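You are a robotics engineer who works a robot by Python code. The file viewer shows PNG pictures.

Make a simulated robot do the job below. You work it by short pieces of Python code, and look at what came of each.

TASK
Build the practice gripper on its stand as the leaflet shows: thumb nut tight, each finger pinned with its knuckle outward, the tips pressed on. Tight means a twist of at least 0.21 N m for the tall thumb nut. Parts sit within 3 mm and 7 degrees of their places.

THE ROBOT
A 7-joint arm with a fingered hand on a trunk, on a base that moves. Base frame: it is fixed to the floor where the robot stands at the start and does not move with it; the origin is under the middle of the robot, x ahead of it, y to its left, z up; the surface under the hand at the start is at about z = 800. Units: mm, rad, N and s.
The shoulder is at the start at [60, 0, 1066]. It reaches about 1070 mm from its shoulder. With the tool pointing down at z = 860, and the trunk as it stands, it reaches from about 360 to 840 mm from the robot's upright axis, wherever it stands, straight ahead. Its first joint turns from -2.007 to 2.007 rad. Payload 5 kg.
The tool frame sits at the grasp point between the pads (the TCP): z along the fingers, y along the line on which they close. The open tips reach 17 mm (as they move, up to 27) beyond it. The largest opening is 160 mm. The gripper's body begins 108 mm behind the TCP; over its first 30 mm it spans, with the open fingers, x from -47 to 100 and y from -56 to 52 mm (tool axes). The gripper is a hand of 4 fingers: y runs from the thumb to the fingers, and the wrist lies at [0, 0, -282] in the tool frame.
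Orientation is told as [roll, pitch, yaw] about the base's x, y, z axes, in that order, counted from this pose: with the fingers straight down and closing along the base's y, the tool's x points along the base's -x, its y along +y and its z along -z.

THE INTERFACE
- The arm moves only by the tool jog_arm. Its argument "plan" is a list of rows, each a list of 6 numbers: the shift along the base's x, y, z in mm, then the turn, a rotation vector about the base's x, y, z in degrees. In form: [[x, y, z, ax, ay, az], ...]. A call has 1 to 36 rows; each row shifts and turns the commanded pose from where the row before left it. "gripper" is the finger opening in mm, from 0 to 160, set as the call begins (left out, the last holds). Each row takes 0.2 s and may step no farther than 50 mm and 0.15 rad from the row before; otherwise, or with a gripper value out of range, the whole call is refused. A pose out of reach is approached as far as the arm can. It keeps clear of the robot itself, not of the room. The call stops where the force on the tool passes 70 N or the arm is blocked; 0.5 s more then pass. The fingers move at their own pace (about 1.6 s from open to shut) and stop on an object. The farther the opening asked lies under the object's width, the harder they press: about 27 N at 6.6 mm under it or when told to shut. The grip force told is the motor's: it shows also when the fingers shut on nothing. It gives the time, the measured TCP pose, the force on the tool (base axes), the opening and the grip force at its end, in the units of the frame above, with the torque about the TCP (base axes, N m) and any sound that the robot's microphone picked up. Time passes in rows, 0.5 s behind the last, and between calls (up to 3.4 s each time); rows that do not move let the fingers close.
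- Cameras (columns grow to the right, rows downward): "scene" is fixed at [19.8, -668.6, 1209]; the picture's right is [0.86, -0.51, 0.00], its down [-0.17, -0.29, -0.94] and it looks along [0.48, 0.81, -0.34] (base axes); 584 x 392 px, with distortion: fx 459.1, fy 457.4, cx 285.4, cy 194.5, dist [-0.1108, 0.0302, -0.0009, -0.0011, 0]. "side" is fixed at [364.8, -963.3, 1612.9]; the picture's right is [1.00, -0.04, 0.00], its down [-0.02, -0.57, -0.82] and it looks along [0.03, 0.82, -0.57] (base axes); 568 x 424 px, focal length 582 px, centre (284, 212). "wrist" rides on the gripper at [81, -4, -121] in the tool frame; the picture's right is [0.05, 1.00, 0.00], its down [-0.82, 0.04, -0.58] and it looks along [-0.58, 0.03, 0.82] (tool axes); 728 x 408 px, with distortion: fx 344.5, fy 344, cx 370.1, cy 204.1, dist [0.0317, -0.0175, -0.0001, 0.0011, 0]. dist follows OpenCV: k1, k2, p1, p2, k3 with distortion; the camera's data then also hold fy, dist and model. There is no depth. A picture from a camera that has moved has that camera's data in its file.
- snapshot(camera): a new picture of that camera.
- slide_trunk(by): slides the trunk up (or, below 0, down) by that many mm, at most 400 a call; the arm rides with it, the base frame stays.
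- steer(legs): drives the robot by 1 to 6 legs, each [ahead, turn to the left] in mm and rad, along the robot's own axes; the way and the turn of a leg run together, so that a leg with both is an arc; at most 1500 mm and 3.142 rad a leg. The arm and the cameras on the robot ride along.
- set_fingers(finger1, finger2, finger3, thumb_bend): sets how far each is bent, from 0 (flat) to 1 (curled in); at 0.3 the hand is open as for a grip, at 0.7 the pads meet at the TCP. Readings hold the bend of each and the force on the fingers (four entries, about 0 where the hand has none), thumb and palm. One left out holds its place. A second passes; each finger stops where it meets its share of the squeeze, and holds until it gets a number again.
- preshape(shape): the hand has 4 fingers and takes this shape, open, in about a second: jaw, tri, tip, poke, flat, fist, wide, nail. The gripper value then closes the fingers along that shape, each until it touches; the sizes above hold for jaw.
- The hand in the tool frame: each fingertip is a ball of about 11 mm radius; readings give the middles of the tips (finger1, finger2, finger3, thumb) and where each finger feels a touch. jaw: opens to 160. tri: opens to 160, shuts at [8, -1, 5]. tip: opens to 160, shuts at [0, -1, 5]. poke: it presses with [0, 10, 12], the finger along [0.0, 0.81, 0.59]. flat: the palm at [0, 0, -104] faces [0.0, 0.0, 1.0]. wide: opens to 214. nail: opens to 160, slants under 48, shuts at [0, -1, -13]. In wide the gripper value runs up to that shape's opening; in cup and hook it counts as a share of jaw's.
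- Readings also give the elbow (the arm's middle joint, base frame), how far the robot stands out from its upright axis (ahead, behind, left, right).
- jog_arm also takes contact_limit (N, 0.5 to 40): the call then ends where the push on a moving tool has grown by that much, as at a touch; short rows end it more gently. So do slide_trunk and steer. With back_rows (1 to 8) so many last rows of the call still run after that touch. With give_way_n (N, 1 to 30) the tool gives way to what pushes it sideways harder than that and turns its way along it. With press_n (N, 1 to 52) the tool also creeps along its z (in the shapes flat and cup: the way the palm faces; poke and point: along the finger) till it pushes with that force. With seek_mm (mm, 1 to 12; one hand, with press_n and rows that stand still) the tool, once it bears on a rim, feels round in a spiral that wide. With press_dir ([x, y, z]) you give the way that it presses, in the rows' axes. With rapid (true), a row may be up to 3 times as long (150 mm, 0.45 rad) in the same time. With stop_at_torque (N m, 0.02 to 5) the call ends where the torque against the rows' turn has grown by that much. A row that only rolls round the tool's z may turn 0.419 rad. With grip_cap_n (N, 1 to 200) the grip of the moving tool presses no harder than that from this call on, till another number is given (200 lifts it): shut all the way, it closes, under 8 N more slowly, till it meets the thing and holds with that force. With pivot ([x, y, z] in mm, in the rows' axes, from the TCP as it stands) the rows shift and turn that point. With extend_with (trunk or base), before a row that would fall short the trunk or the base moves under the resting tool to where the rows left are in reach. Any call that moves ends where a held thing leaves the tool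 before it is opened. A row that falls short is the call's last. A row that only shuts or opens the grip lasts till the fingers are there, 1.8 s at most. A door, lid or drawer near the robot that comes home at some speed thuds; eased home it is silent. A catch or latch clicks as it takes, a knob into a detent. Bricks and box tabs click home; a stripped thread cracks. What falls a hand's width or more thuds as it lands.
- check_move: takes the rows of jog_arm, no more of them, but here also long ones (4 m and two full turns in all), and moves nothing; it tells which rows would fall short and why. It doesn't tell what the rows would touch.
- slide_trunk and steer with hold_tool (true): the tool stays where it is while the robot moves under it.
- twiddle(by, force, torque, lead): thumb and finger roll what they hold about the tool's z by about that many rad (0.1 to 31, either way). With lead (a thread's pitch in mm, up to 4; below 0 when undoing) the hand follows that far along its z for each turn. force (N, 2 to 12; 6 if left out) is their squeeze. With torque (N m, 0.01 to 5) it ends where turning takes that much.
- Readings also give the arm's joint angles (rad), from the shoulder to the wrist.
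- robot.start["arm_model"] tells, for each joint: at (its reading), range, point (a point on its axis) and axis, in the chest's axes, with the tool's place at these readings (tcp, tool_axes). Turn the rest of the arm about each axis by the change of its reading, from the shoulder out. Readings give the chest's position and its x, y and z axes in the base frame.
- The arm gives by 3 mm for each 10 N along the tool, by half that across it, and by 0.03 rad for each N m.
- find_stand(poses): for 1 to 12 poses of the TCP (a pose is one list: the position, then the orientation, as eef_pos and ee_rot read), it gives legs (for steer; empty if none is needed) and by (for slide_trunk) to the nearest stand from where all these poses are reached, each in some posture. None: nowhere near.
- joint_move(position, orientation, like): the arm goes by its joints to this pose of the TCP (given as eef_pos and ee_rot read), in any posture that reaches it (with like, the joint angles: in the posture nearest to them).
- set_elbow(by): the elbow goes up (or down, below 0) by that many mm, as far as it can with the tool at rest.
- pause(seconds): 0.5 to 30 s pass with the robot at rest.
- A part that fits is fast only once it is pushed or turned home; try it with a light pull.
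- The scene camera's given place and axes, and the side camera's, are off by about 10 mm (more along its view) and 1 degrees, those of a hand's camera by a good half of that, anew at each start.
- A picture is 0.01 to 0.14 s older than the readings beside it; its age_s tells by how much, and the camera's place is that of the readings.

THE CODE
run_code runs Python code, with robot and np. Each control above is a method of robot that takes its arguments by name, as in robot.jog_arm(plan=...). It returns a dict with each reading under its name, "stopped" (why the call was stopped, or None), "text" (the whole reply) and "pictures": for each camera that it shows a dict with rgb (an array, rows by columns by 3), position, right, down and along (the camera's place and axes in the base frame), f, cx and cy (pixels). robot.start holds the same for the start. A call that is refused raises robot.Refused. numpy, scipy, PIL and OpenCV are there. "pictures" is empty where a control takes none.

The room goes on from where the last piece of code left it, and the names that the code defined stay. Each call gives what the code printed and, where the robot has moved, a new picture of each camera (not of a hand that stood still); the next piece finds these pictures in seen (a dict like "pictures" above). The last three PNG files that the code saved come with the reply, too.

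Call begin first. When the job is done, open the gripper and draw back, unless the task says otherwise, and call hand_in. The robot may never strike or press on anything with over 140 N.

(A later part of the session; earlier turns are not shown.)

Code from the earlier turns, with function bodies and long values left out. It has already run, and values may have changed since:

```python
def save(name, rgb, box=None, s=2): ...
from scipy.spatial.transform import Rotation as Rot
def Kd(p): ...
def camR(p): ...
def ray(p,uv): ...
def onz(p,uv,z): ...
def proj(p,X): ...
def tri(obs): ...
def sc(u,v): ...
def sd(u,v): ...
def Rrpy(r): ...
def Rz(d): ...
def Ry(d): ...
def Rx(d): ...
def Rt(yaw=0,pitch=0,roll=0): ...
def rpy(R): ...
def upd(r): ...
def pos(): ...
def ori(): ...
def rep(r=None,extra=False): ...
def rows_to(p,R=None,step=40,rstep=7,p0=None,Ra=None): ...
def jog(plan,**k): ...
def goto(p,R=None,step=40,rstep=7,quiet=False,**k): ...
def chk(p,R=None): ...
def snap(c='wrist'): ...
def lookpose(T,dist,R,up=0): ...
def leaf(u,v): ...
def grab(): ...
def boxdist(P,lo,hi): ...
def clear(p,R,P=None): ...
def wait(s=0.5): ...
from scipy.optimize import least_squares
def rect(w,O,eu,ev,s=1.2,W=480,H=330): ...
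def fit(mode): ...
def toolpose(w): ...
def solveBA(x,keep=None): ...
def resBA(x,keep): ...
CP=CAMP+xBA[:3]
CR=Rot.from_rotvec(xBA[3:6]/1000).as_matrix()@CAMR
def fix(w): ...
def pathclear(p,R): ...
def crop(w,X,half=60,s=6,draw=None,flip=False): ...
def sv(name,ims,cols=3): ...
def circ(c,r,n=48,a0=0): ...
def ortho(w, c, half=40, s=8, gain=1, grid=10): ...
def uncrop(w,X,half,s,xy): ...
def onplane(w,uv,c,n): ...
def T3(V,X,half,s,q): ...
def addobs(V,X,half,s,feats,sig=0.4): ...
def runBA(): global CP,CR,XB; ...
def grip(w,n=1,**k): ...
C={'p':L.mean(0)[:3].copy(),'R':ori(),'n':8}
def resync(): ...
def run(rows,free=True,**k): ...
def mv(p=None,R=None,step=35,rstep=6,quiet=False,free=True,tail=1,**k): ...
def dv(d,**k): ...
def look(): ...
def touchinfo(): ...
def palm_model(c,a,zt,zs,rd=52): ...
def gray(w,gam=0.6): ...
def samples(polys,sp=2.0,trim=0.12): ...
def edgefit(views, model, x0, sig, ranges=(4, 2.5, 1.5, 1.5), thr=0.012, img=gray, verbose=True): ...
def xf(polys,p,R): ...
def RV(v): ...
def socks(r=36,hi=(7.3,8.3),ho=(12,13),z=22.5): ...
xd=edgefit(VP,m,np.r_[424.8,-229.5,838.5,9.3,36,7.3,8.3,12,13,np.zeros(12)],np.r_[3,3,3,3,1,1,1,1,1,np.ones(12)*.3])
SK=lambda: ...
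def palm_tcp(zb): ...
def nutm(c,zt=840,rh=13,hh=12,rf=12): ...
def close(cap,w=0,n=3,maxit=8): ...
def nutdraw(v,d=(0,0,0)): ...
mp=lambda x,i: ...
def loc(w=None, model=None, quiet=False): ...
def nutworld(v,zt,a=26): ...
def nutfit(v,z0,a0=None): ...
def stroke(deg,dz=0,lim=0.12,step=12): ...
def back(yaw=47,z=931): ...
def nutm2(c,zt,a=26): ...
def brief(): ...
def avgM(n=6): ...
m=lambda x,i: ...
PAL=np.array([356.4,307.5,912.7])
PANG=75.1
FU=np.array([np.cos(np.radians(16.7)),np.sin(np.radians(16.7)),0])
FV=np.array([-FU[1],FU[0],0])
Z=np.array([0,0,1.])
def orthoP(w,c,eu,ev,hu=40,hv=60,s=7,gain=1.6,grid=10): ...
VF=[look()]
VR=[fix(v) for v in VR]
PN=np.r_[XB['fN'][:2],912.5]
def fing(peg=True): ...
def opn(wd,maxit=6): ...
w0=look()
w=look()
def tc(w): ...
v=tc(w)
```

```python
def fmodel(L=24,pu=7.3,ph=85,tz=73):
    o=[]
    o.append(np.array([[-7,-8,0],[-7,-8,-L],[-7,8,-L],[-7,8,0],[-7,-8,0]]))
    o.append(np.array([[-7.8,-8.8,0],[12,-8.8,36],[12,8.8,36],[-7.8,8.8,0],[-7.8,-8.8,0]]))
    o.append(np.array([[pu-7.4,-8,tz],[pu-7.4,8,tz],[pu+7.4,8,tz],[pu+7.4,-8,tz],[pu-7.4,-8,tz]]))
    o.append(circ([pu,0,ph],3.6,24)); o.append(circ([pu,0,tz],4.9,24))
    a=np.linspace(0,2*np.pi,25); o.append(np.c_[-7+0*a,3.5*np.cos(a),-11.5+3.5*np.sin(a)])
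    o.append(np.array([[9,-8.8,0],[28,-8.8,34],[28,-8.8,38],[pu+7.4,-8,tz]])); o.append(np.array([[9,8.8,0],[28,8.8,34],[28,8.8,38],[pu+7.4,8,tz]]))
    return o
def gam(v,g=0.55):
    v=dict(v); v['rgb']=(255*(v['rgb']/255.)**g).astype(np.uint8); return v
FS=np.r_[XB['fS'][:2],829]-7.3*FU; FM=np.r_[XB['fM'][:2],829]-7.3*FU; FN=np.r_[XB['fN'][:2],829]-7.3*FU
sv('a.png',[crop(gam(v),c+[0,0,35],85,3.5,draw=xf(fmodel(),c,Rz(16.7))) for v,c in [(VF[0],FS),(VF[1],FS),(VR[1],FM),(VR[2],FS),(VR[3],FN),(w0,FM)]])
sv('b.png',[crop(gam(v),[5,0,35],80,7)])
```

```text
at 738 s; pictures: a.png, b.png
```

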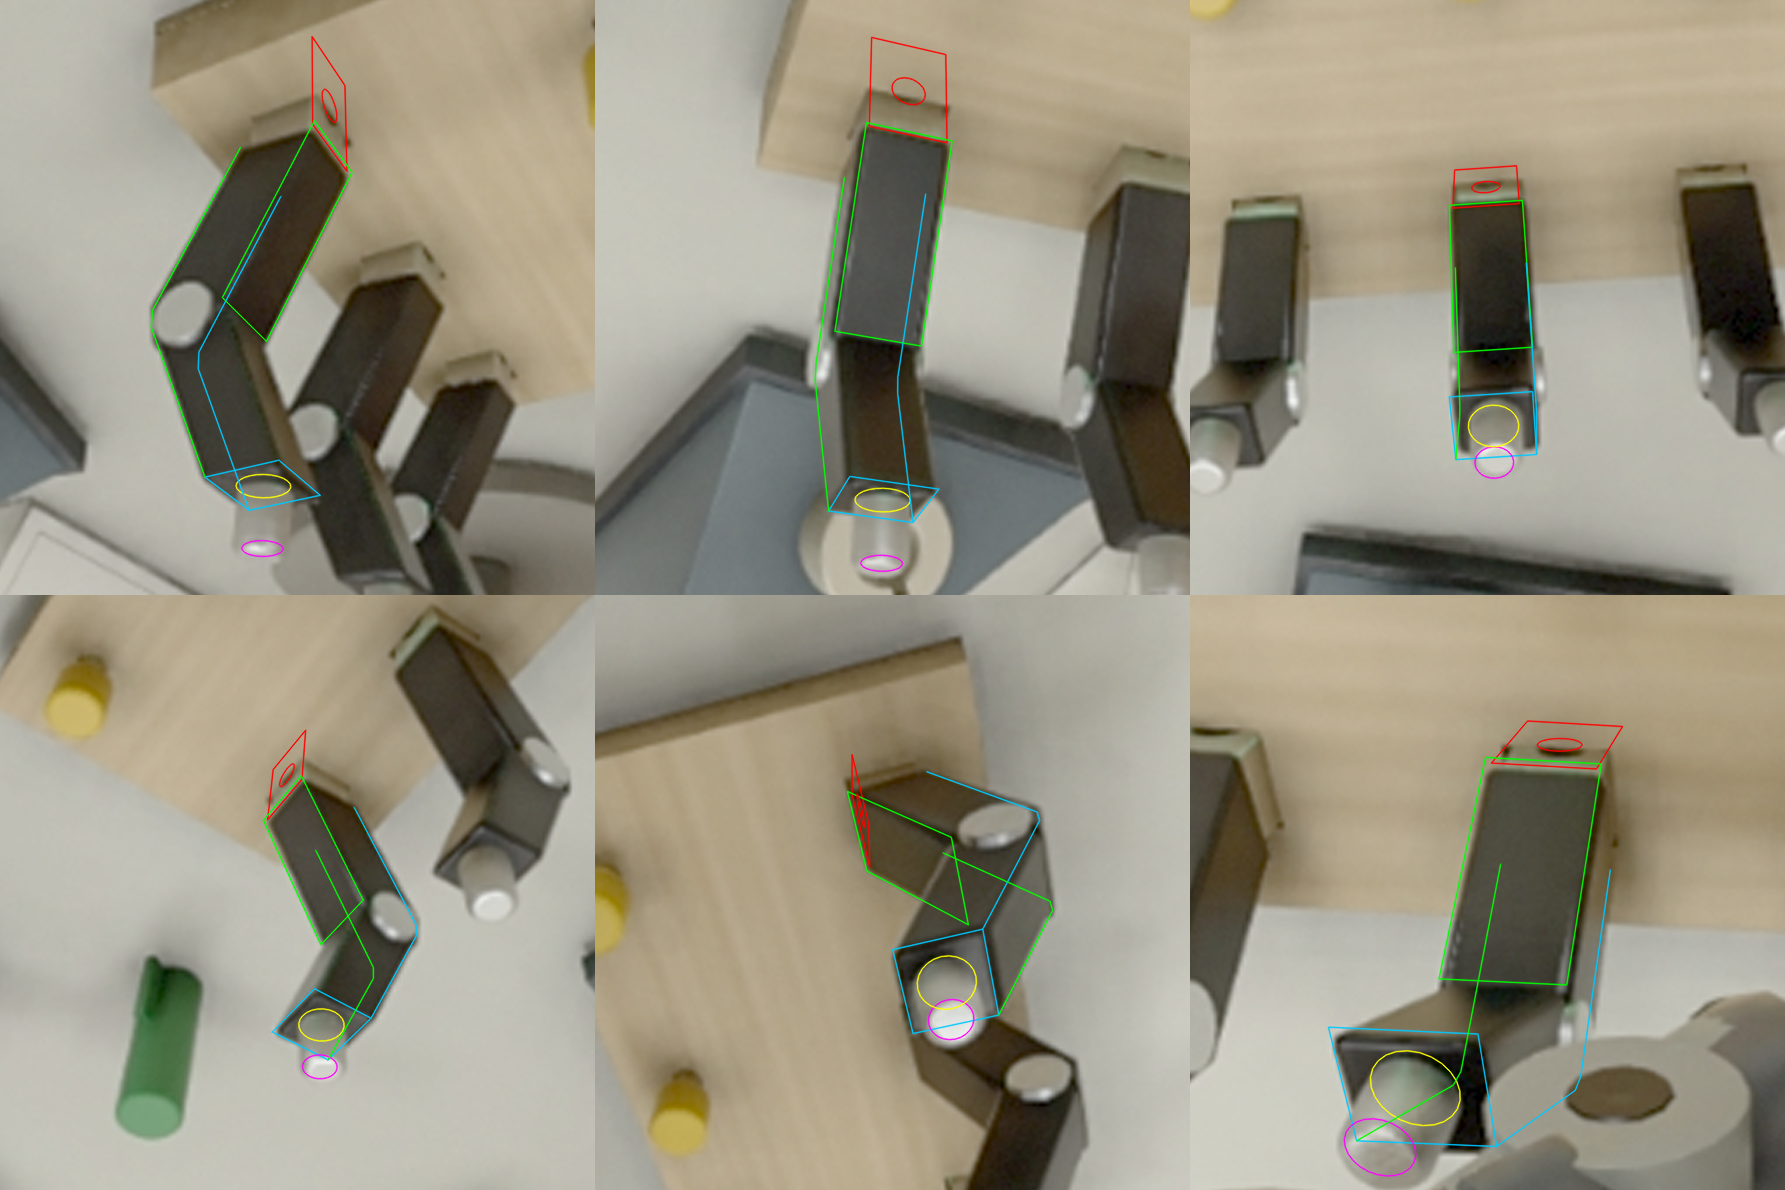

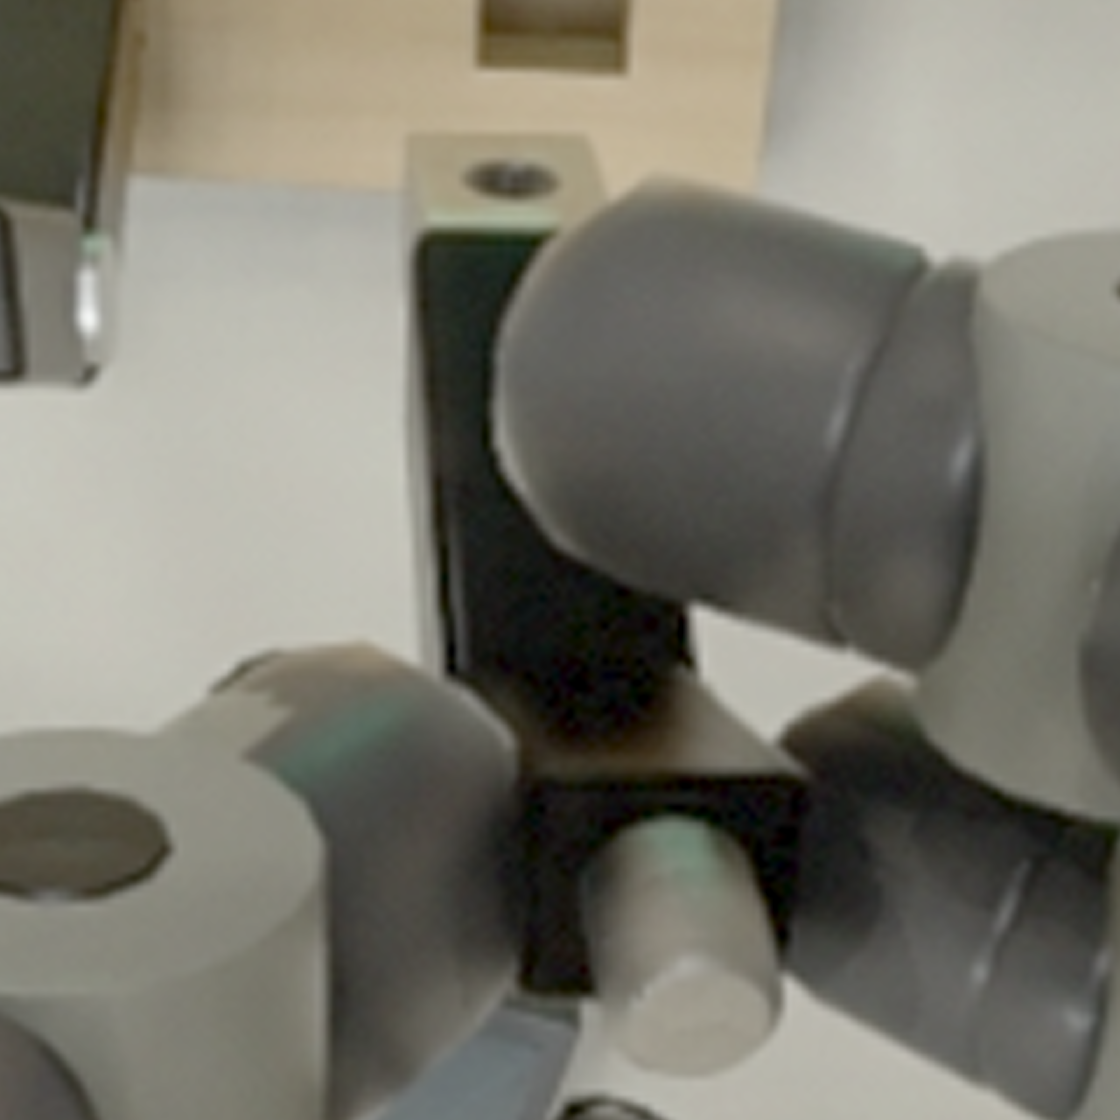

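```python
RF0=np.diag([-1.,1,-1])  # finger frame in tool frame, nominal
def fpose(x): return x[:3],RV(x[3:6])@RF0
v1=tc(w0)
o1=[((-7,-8,'L'),(1208,125)),((-7,8,'L'),(1318,128)),((-7,0,'H'),(1264,153)),((-7.8,-8.8,0),(1200,183)),((-0.1,-8,73),(1208,508)),((-0.1,8,73),(1384,512)),((14.7,-8,73),(1208,638)),((7.3,0,85.3),(1302,654))]
o1=[(a,uncrop(v1,[0,0,35],100,4.2,b)) for a,b in o1]
o2=[((-7,-8,'L'),(408,135)),((-7,8,'L'),(588,138)),((-7,0,'H'),(511,179)),((-7.8,-8.8,0),(418,233)),((-0.1,-8,73),(522,782)),((-0.1,8,73),(808,777)),((14.7,-8,73),(520,993)),((7.3,0,85.3),(692,1015))]
o2=[(a,uncrop(v,[5,0,35],80,7,b)) for a,b in o2]
def fres(x,o,L,H):
    p,R=fpose(x); P=np.array([[a[0],a[1],{'L':-L,'H':-H}.get(a[2],a[2])] for a,_ in o],float)
    return (proj(v,P@R.T+p)-np.array([b for _,b in o])).ravel()/0.4
def rr(y): return np.r_[fres(y[:6],o1,y[12],y[13]),fres(y[6:12],o2,y[12],y[13]),(y[2]-70.3)/0.7,y[4]/0.7,(y[8]-y[2])/1.0,(y[12]-24)/3,(y[13]-12)/2]
s=least_squares(rr,np.r_[10,0,70,0,0,0,10,-4,70,0,0,0,24,12]); print(s.x,s.fun.round(1)); print(np.sqrt(np.diag(np.linalg.inv(s.jac.T@s.jac))))
xf_=s.x[6:12]; TL_=s.x[12]
p_,R_=fpose(xf_); print('tip centre in tool',p_+R_@[0,0,-TL_])
sv('b.png',[crop(gam(v),[5,0,35],80,5,draw=xf(fmodel(TL_),p_,R_))])
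```

```text
[ 9.64  0.09 70.11  1.53 -0.06 -1.07  9.1  -2.8  70.66  6.17  0.1  -0.94 28.37 15.59] [-0.5  0.5 -1.   0.3  0.6  0.   1.2 -1.5  1.6  0.8 -0.9 -0.2  0.3  1.6 -1.1 -1.6 -0.5  0.4 -0.2 -0.3  0.3  0.5  0.8 -1.2  1.2  0.2 -0.7 -0.6 -0.8  2.2  0.
 -1.2 -0.3 -0.1  0.6  1.5  1.8]
[0.23 0.11 0.51 0.11 0.18 0.51 0.28 0.11 0.72 0.13 0.23 0.52 0.81 0.75]
tip centre in tool [ 9.13 -5.85 98.87]
at 738 s; pictures: b.png
```

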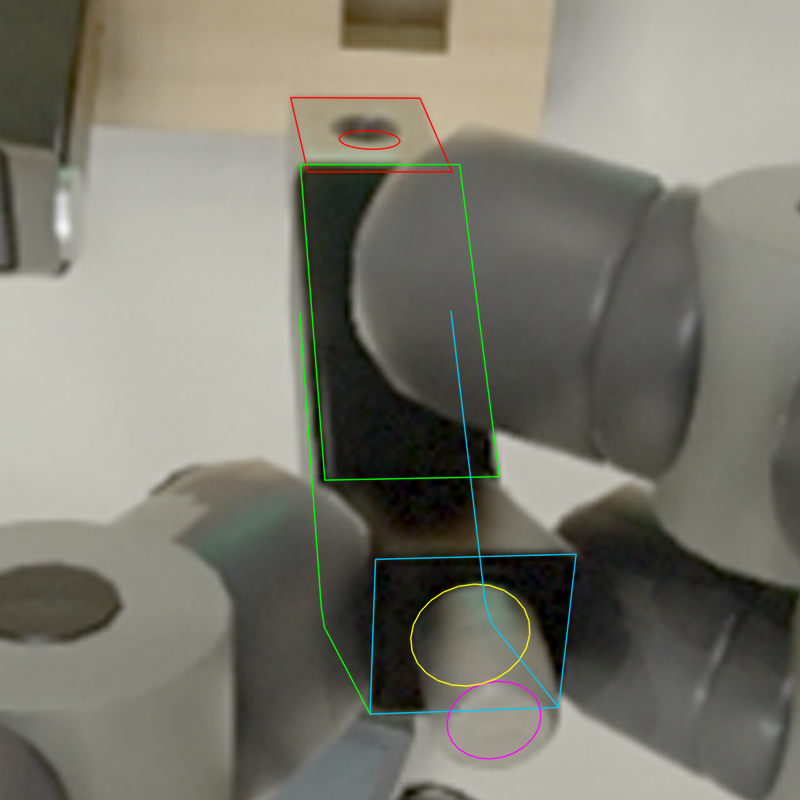

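```python
print(onplane(v1,uncrop(v1,[0,0,35],100,4.2,(428,155)),np.array([0,0,w0['p'][2]-819.8]),Z))
FH_p,FH_R=p_,R_
def ftool(c,ang,L):
    # tool pose that puts the finger upright, tenon tip centre at c, knuckle toward ang
    R=Rz(ang)@FH_R.T; return np.array(c,float)-R@(FH_p+FH_R@[0,0,-L]),R
c=FN-30*FU-8*FV; c[2]=835
p,R=ftool(c,16.7,26); print(p,np.degrees(rpy(R)))
mv([p[0],p[1],985],R,step=15,rstep=3); mv(p,step=8)
z0=C['p'][2]
r=dv([0,0,-22],step=0.8,contact_limit=1.5,tail=0); w=look(); print(w['p'],'L by touch',26+(835-(z0-w['p'][2]))-819.8)
dv([0,0,15],step=5); w2=look()
sv('b.png',[crop(gam(tc(q)),[5,0,35],80,5,draw=xf(fmodel(TL_),p_,R_)) for q in (w,w2)],2)
```

```text
[18.08 -0.18 79.8 ]
[322.84 121.82 931.56] [ 6.17 -0.05 15.76]
t 739.4 pos [322.0, 121.9, 985.4] rpy [ 6.1 -0.4 16.1] F [0.1, 0.8, -1.7] M [0.01, -0.04, -0.03] w 6.2 gf 22.2 stop None
t 741.1 pos [323.4, 123.9, 932.1] rpy [ 6.  -0.1 16. ] F [-0.3, 0.0, -0.9] M [-0.02, 0.0, -0.02] w 5.8 gf 21.8 stop None
t 746.4 pos [323.4, 123.0, 915.2] rpy [ 6.  -0.1 16. ] F [0.8, -0.1, 0.1] M [0.01, -0.04, 0.03] w 5.8 gf 21.9 stop stopped in row 24: the force on the tool changed by as much as was asked; the commanded pose now lies on the row's line, as far along as the tool got
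[322.35 122.16 915.49] L by touch 25.040844990055348
t 747.7 pos [321.7, 122.7, 930.0] rpy [ 6.  -0.2 16. ] F [-0.8, 0.8, 0.1] M [0.02, -0.02, 0.01] w 5.8 gf 21.5 stop None
at 748 s; pictures: scene, wrist, side, b.png
```

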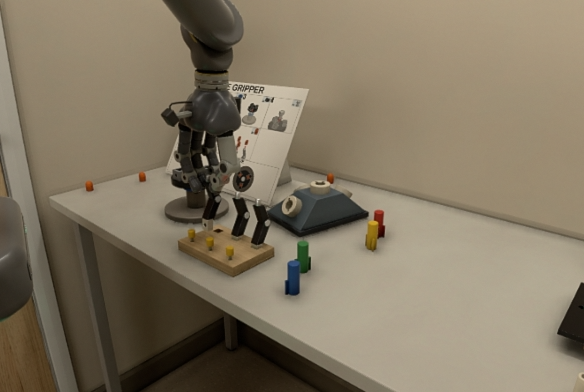

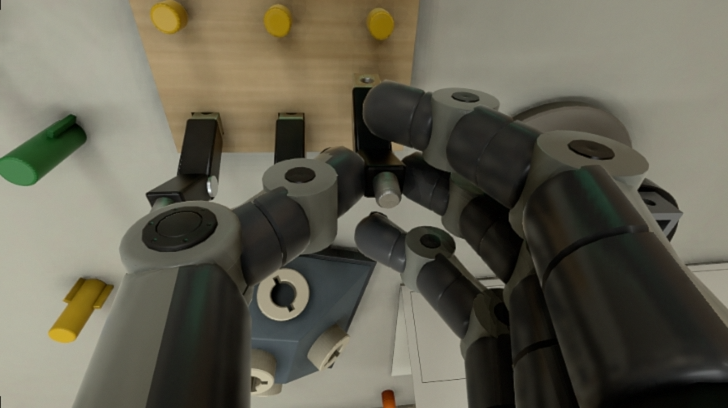

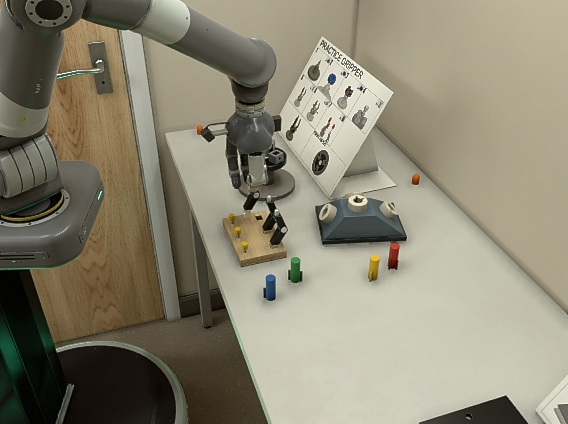

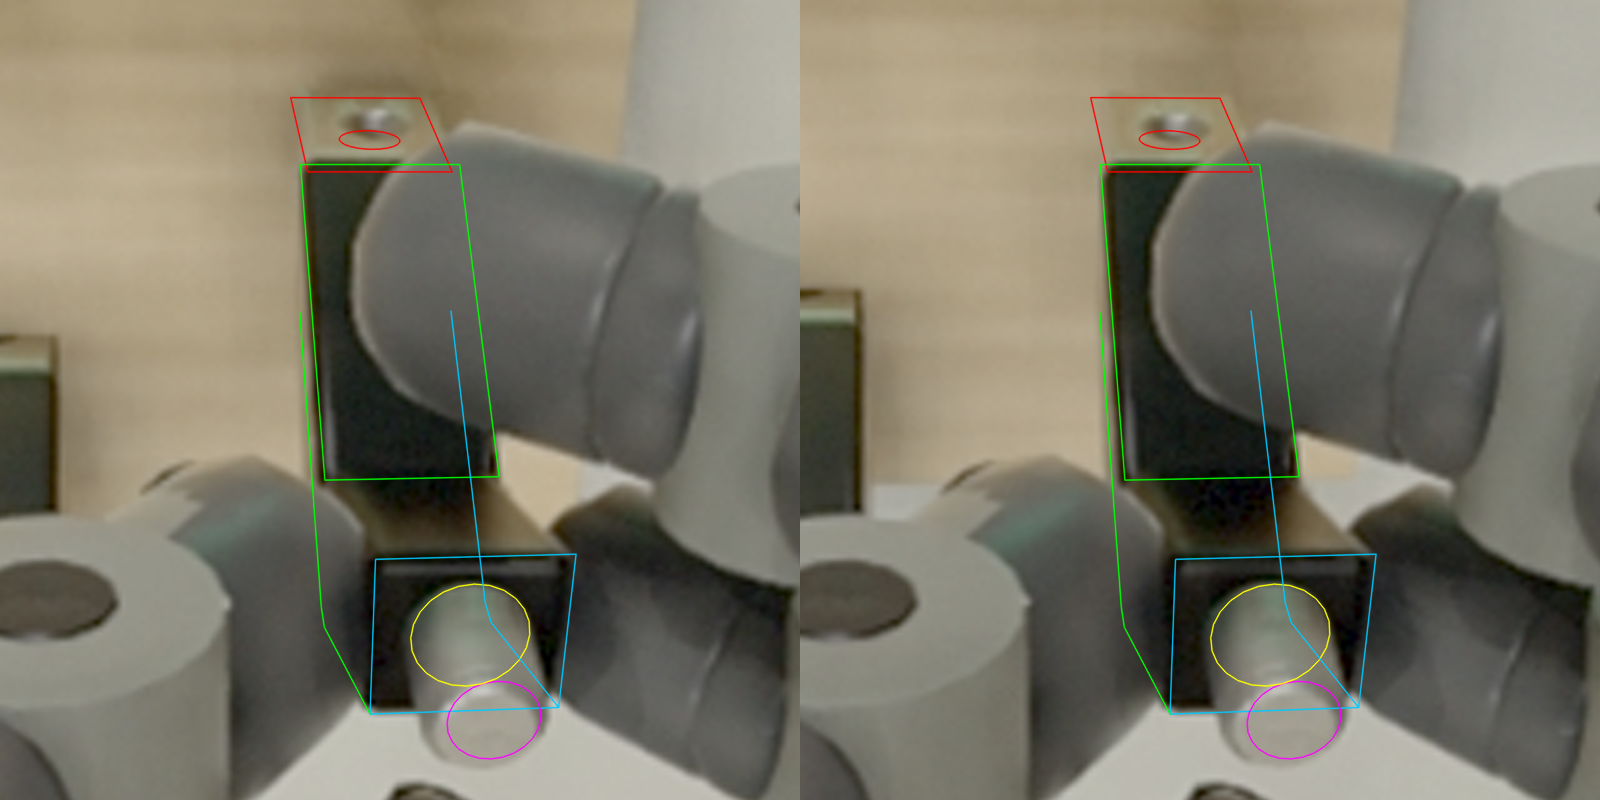

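```python
def fmodel(L=25,pu=8.2,ph=85.3,tz=73):
    o=[]
    o.append(np.array([[-7,-8,0],[-7,-8,-L],[-7,8,-L],[-7,8,0],[-7,-8,0]]))
    o.append(np.array([[-6.9,-8.8,0],[12.9,-8.8,36],[12.9,8.8,36],[-6.9,8.8,0],[-6.9,-8.8,0]]))
    o.append(np.array([[pu-7.4,-8,tz],[pu-7.4,8,tz],[pu+7.4,8,tz],[pu+7.4,-8,tz],[pu-7.4,-8,tz]]))
    o.append(circ([pu,0,ph],3.6,24))
    a=np.linspace(0,2*np.pi,25); o.append(np.c_[-7+0*a,3.5*np.cos(a),-12.5+3.5*np.sin(a)])
    return o
FH_p=FH_p+FH_R@[-0.9,0,0]+[0.6,0,0]
def sock(k): 
    a=PANG+120*k; return PAL+36*np.array([np.cos(np.radians(a)),np.sin(np.radians(a)),0]),a
c,a=sock(0)
p,R=ftool(c+[0,0,45],a,25); print(p,np.degrees(rpy(R)))
dv([0,0,135],step=20)
mv([p[0],p[1],1065],R,step=20,rstep=4); 
p,R=ftool(c+[0,0,8],a,25); mv(p,step=8)
w=look()
def sk1(k): return lambda x,i: xf(SK()[2*k:2*k+2],x[:3],Rz(x[3]))
sv('a.png',[crop(gam(w),c,90,5,draw=xf(SK(),PAL,Rz(PANG)))  ,crop(gam(tc(w)),[5,0,35],90,5,draw=xf(fmodel(),FH_p,FH_R))],2)
```

```text
[ 373.14  351.12 1053.26] [ 6.17 -0.05 74.16]
t 750.2 pos [323.2, 123.8, 1066.3] rpy [ 6.  -0.1 16. ] F [0.6, 0.2, -0.8] M [-0.01, -0.03, 0.0] w 5.8 gf 22.0 stop None
t 754.0 pos [372.4, 350.9, 1066.6] rpy [ 6.5 -0.1 73.6] F [1.3, -0.5, -0.3] M [0.0, -0.04, 0.0] w 5.8 gf 21.9 stop None
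t 755.9 pos [374.5, 350.4, 1016.5] rpy [ 6.5 -0.1 73.6] F [0.4, 0.1, 0.6] M [0.01, -0.07, -0.01] w 5.8 gf 22.0 stop None
at 756 s; pictures: scene, wrist, side, a.png
```

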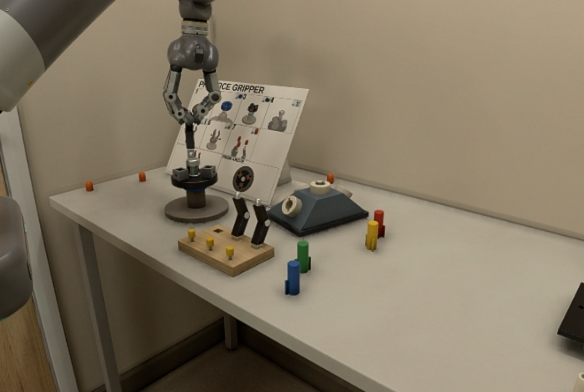

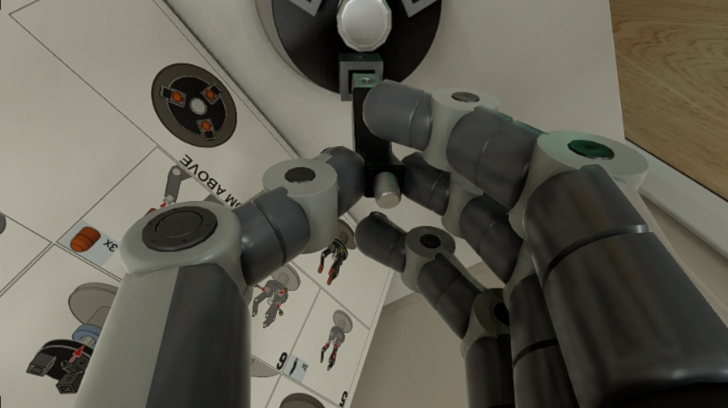

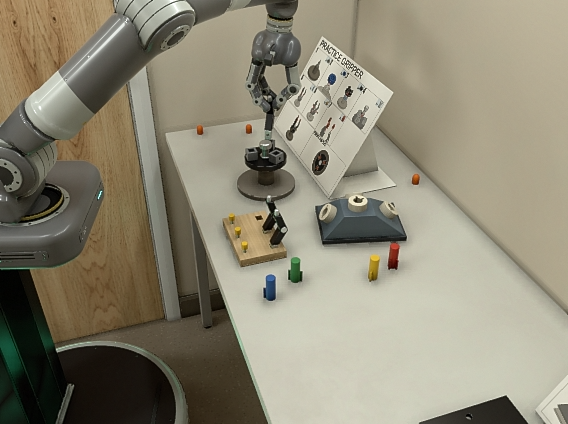

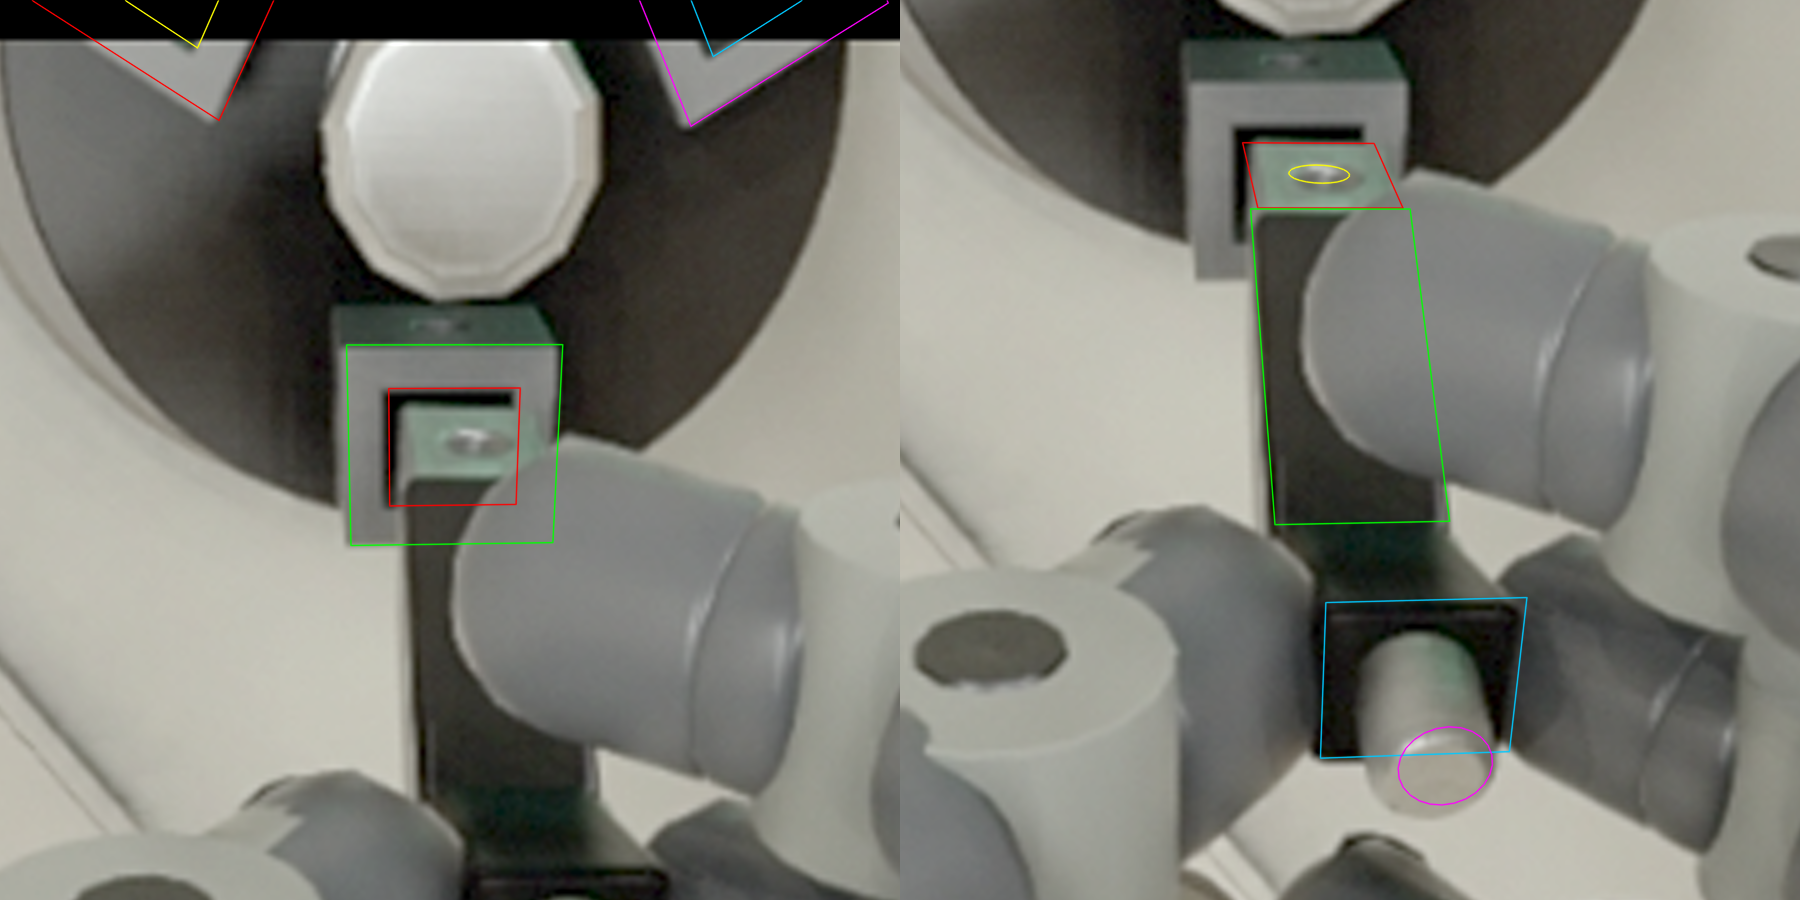

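```python
FPT={'bl':(-7,-8,-25),'br':(-7,8,-25),'h':(-7,0,-12.5),'sl':(-6.9,-8.8,0),'sr':(-6.9,8.8,0),'tl':(0.8,-8,73),'tr':(0.8,8,73),'ol':(15.6,-8,73),'or':(15.6,8,73),'peg':(8.2,0,85.3)}
def fitheld(w,pk,X,half,s,z0):
    v=tc(w); P=np.array([FPT[k] for k in pk],float); U=np.array([uncrop(v,X,half,s,b) for b in pk.values()])
    wt=np.array([0.2 if k in('bl','br') else 0.5 for k in pk])[:,None]
    def r(x):
        p,R=fpose(x); return np.r_[((proj(v,P@R.T+p)-U)/wt).ravel(),(x[2]-z0)/0.4]
    s_=least_squares(r,np.r_[10,0,z0,0,0,0]); print('held',s_.x,s_.fun.round(1)); return fpose(s_.x)
FH_p,FH_R=fitheld(w,{'bl':(1250,140),'br':(1378,142),'h':(1325,177),'tl':(1318,605),'tr':(1522,601),'ol':(1314,757),'peg':(1438,773)},[5,0,35],90,5,70.6)
def sockvis(k,side=True):
    hi,ho=xd[5:7],xd[7:9]; r=xd[4]
    o=[[[r-hi[0],-hi[1],0],[r-hi[0],hi[1],0]],[[r-ho[0],-ho[1],0],[r-ho[0],ho[1],0]],[[r-ho[0],-ho[1],0],[r+ho[0],-ho[1],0]],[[r-ho[0],ho[1],0],[r-ho[0]+8,ho[1],0]]]
    if side: o.append([[r-hi[0],-hi[1],0],[r-hi[0]+3,-hi[1],0]])
    return [np.array(q)@Rz(120*k).T for q in o]
def locs(k,w=None,show=False):
    w=w or look()
    zc=(w['p'][2]+C['p'][2])/2
    mm=lambda x,i: xf(sockvis(k),x[:3],Rz(PANG))
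    x=edgefit([w],mm,PAL+[0,0,w['p'][2]-zc],[2,2,0.2],ranges=(3,2,1.5),verbose=False)
    w['true']=w['p']-(x-PAL); w['x']=np.r_[x,PANG]
    tip=w['true']+w['R']@(FH_p+FH_R@[0,0,-25]); c,a=sock(k)
    e=Rz(a).T@(tip-c); w['e']=e; print('tip error (radial,tang,height)',e,'tilt',np.degrees(Rot.from_matrix(Rz(a).T@w['R']@FH_R).as_rotvec()))
    return w
def showins(w,k,name='a.png'):
    c,a=sock(k)
    sv(name,[crop(gam(w),c,45,9),crop(gam(w),c,45,9,draw=xf(sockvis(k),w['x'][:3],Rz(PANG))+xf(fmodel()[:1],w['p']+w['R']@FH_p,w['R']@FH_R))],2)
def align(k,h,n=3,tol=0.25):
    c,a=sock(k)
    for i in range(n):
        p,R=ftool(c+[0,0,h],a,25); mv(p,R,step=3,free=False,quiet=True)
        w=locs(k); C['p']=w['true'].copy(); C['R']=Rot.from_matrix([C['R'],w['R']]).mean().as_matrix()
        if np.abs(w['e'][:2]).max()<tol: break
    return w
w=locs(0,w); C['p']=w['true'].copy()
w=align(0,4,2); w=align(0,1.5,4); showins(w,0)
```

```text
held [10.63 -2.4  70.74  5.54  0.4  -0.54] [-1.7  0.3  1.8  0.3 -0.4 -1.7  0.9 -0.  -0.3  0.5 -0.1  1.  -0.4 -1.1  0.4]
tip error (radial,tang,height) [-0.54  0.96  7.78] tilt [ 0.87  0.14 -0.92]
tip error (radial,tang,height) [0.34 0.3  4.21] tilt [ 0.13 -0.1  -0.05]
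tip error (radial,tang,height) [0.34 0.31 4.21] tilt [ 0.13 -0.1  -0.05]
tip error (radial,tang,height) [-0.47  0.8   1.55] tilt [ 0.14 -0.12 -0.07]
tip error (radial,tang,height) [ 0.52 -0.61  1.88] tilt [ 0.18 -0.14 -0.05]
tip error (radial,tang,height) [-0.78 -0.83  1.82] tilt [-0.26 -0.    0.01]
tip error (radial,tang,height) [ 0.76 -0.86  1.58] tilt [-0.25 -0.03  0.08]
at 763 s; pictures: scene, wrist, side, a.png
```

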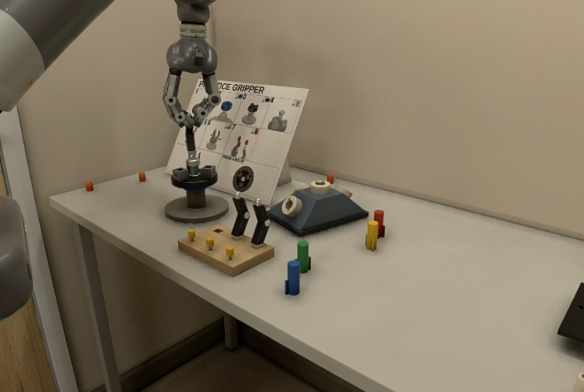

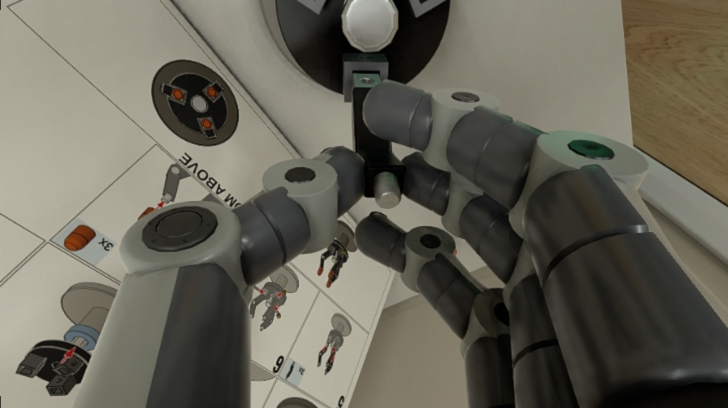

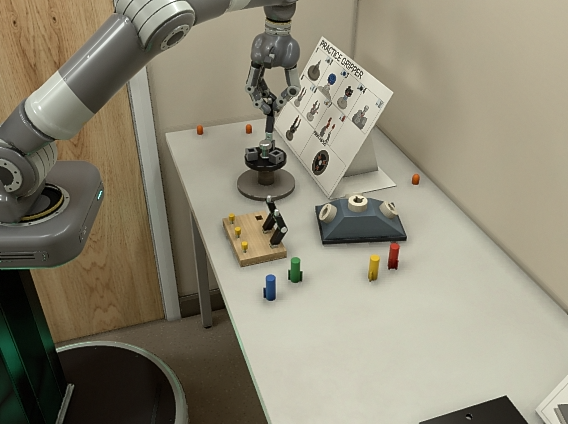

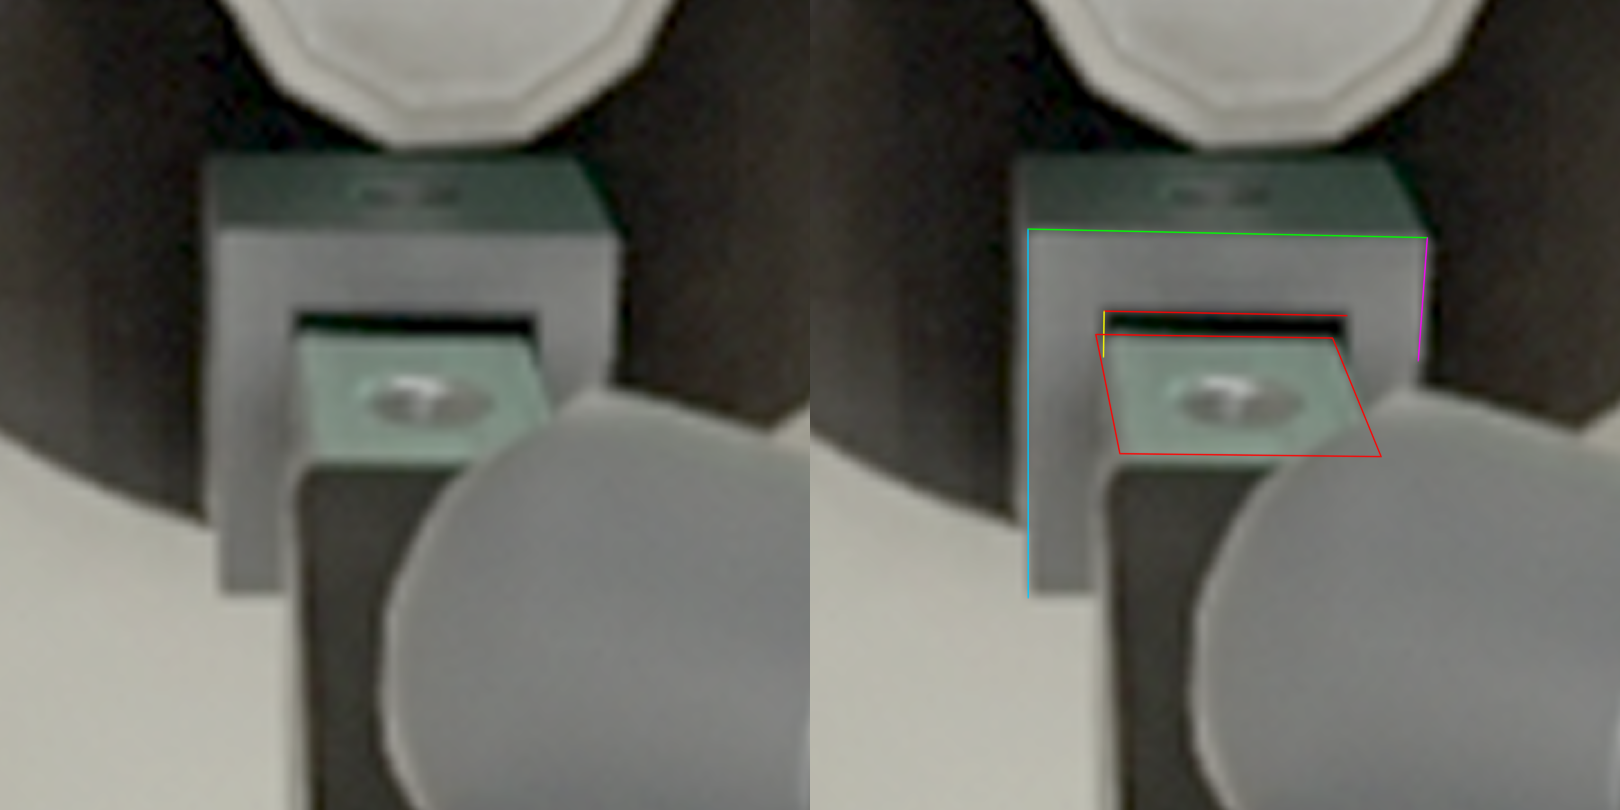

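```python
def nudge(k,w,n=6,tol=0.3,g=0.5,h=1.5):
    c,a=sock(k)
    for i in range(n):
        if np.abs(w['e'][:2]).max()<tol: break
        d=-g*(Rz(a)@(w['e']-[0,0,h])); run([list(d)+[0,0,0],[0]*6],free=False); w=locs(k)
    C['p']=w['true'].copy(); return w
w=nudge(0,w)
r=dv([0,0,-7],step=0.5,contact_limit=2,tail=0,free=False); w=locs(0); showins(w,0)
```

```text
tip error (radial,tang,height) [-0.16  0.42  1.25] tilt [-0.23 -0.01 -0.01]
tip error (radial,tang,height) [-0.17  0.36  1.3 ] tilt [-0.23 -0.02 -0.01]
tip error (radial,tang,height) [ 0.31 -0.75  1.6 ] tilt [-0.3  -0.02  0.02]
tip error (radial,tang,height) [-0.43 -0.98  1.23] tilt [-0.21  0.01  0.06]
tip error (radial,tang,height) [-0.67  0.63  1.48] tilt [-0.2   0.02 -0.02]
tip error (radial,tang,height) [0.93 0.1  1.19] tilt [-0.26  0.02  0.05]
t 772.2 pos [373.0, 352.7, 1002.0] rpy [ 5.3 -0.3 74.5] F [0.8, -0.6, -0.1] M [-0.04, -0.04, 0.01] w 5.1 gf 22.2 stop None
tip error (radial,tang,height) [ 1.24  0.54 -5.99] tilt [-0.29 -0.03 -0.04]
at 773 s; pictures: scene, wrist, side, a.png
```

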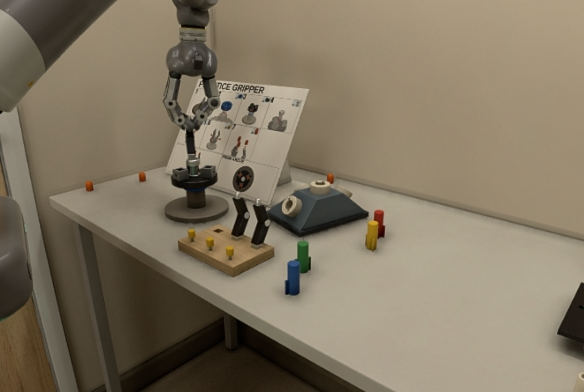

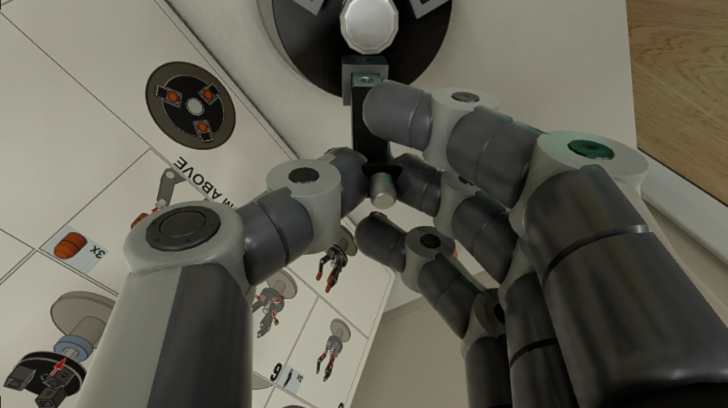

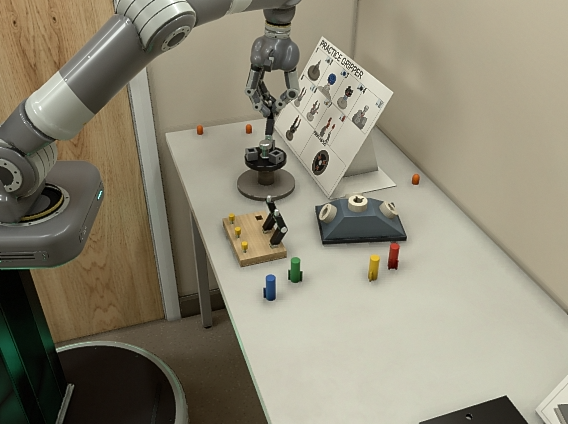

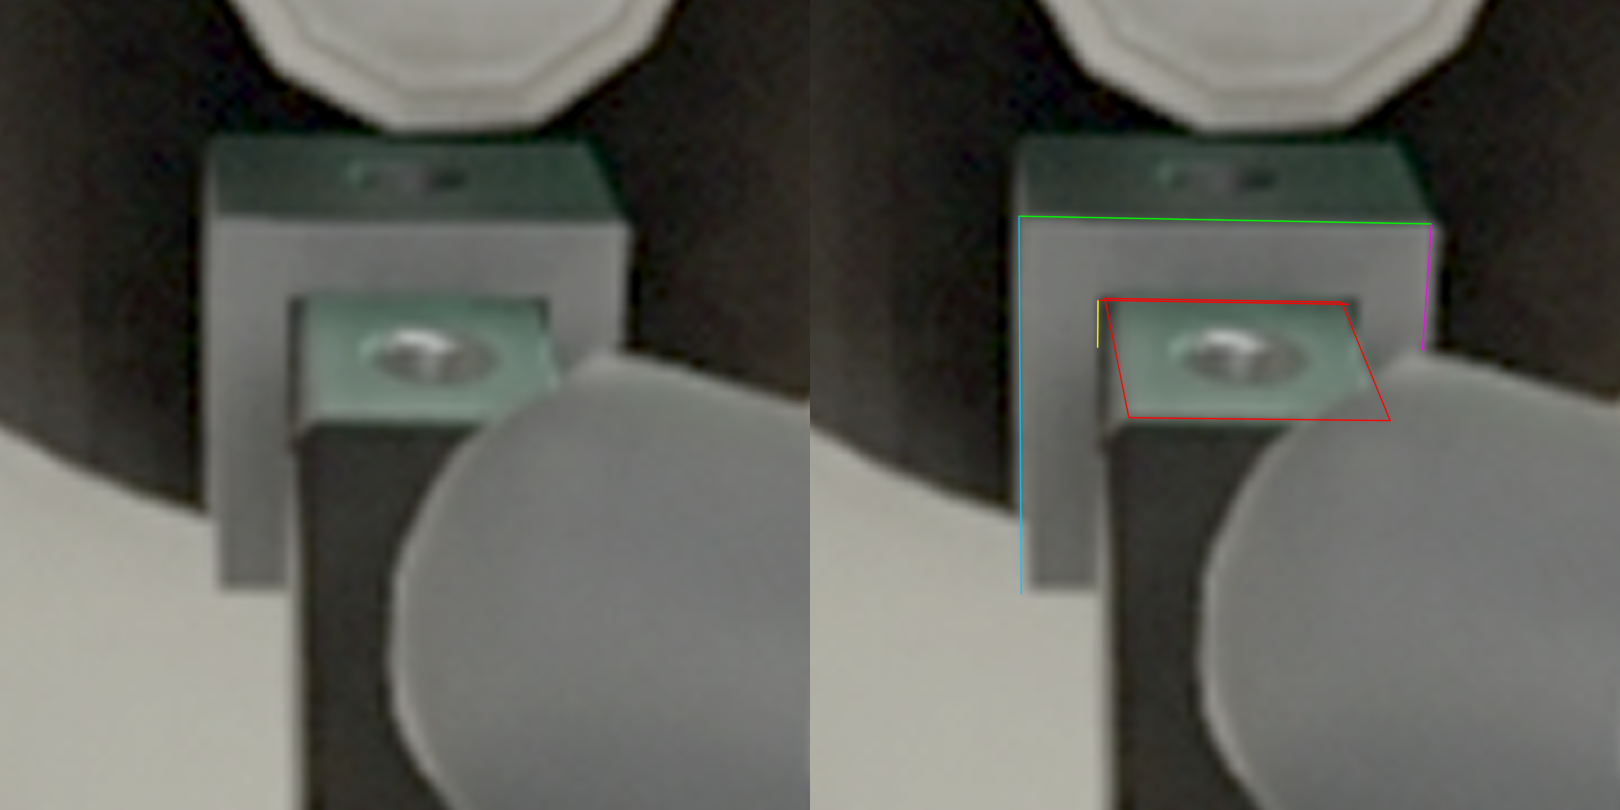

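```python
touchinfo()
c,a=sock(0)
C['p']=w['true'].copy()
d=-(Rz(a)@[0.8,0.8,0]); 
r=dv([d[0],d[1],-3],step=1,contact_limit=4,tail=0,free=False)
r=dv([0,0,-19],step=1,contact_limit=4,tail=0,free=False); touchinfo(); w=locs(0); showins(w,0)
```

```text
['mean force: [0.18, 0.03, -0.66]', 'width: 5.1', 'finger_force: 22.1', 'finger forces: [0.1, 11.9, 0.0, 0.1, 12.1, 0.0]', 'fingertips: [[30.5, 4.9, 2.0], [-0.2, 14.0, 5.8], [-30.2, 2.5, 2.1], [-0.6, -12.8, 3.6]]', 'touch: [-, [0.6, 10.9, 4.6], -, [-0.3, -6.0, 3.6]]']
t 773.8 pos [373.3, 349.9, 998.8] rpy [ 5.3 -0.5 74.5] F [-0.1, -0.1, -0.1] M [0.0, -0.01, 0.0] w 5.1 gf 22.2 stop None
t 775.7 pos [373.2, 351.7, 995.5] rpy [ 5.3 -0.5 74.5] F [-0.1, -0.4, 1.1] M [0.0, 0.02, 0.0] w 5.1 gf 21.8 stop stopped in row 7: the force on the tool changed by as much as was asked; the commanded pose now lies on the row's line, as far along as the tool got
['width: 5.1', 'finger_force: 21.8', 'finger forces: [0.1, 12.9, 0.1, 0.0, 12.8, 0.1]', 'fingertips: [[30.5, 4.9, 2.0], [0.1, 14.8, 5.1], [-30.2, 2.5, 2.1], [-0.6, -12.8, 3.6]]', 'touch: [-, [0.0, 11.2, 4.8], -, [1.0, -5.9, 4.3]]', "stopped in row 7: the force on the tool changed by as much as was asked; the commanded pose now lies on the row's line, as far along as the tool got"]
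tip error (radial,tang,height) [  1.07   0.32 -13.01] tilt [-0.32 -0.03 -0.02]
at 776 s; pictures: scene, wrist, side, a.png
```

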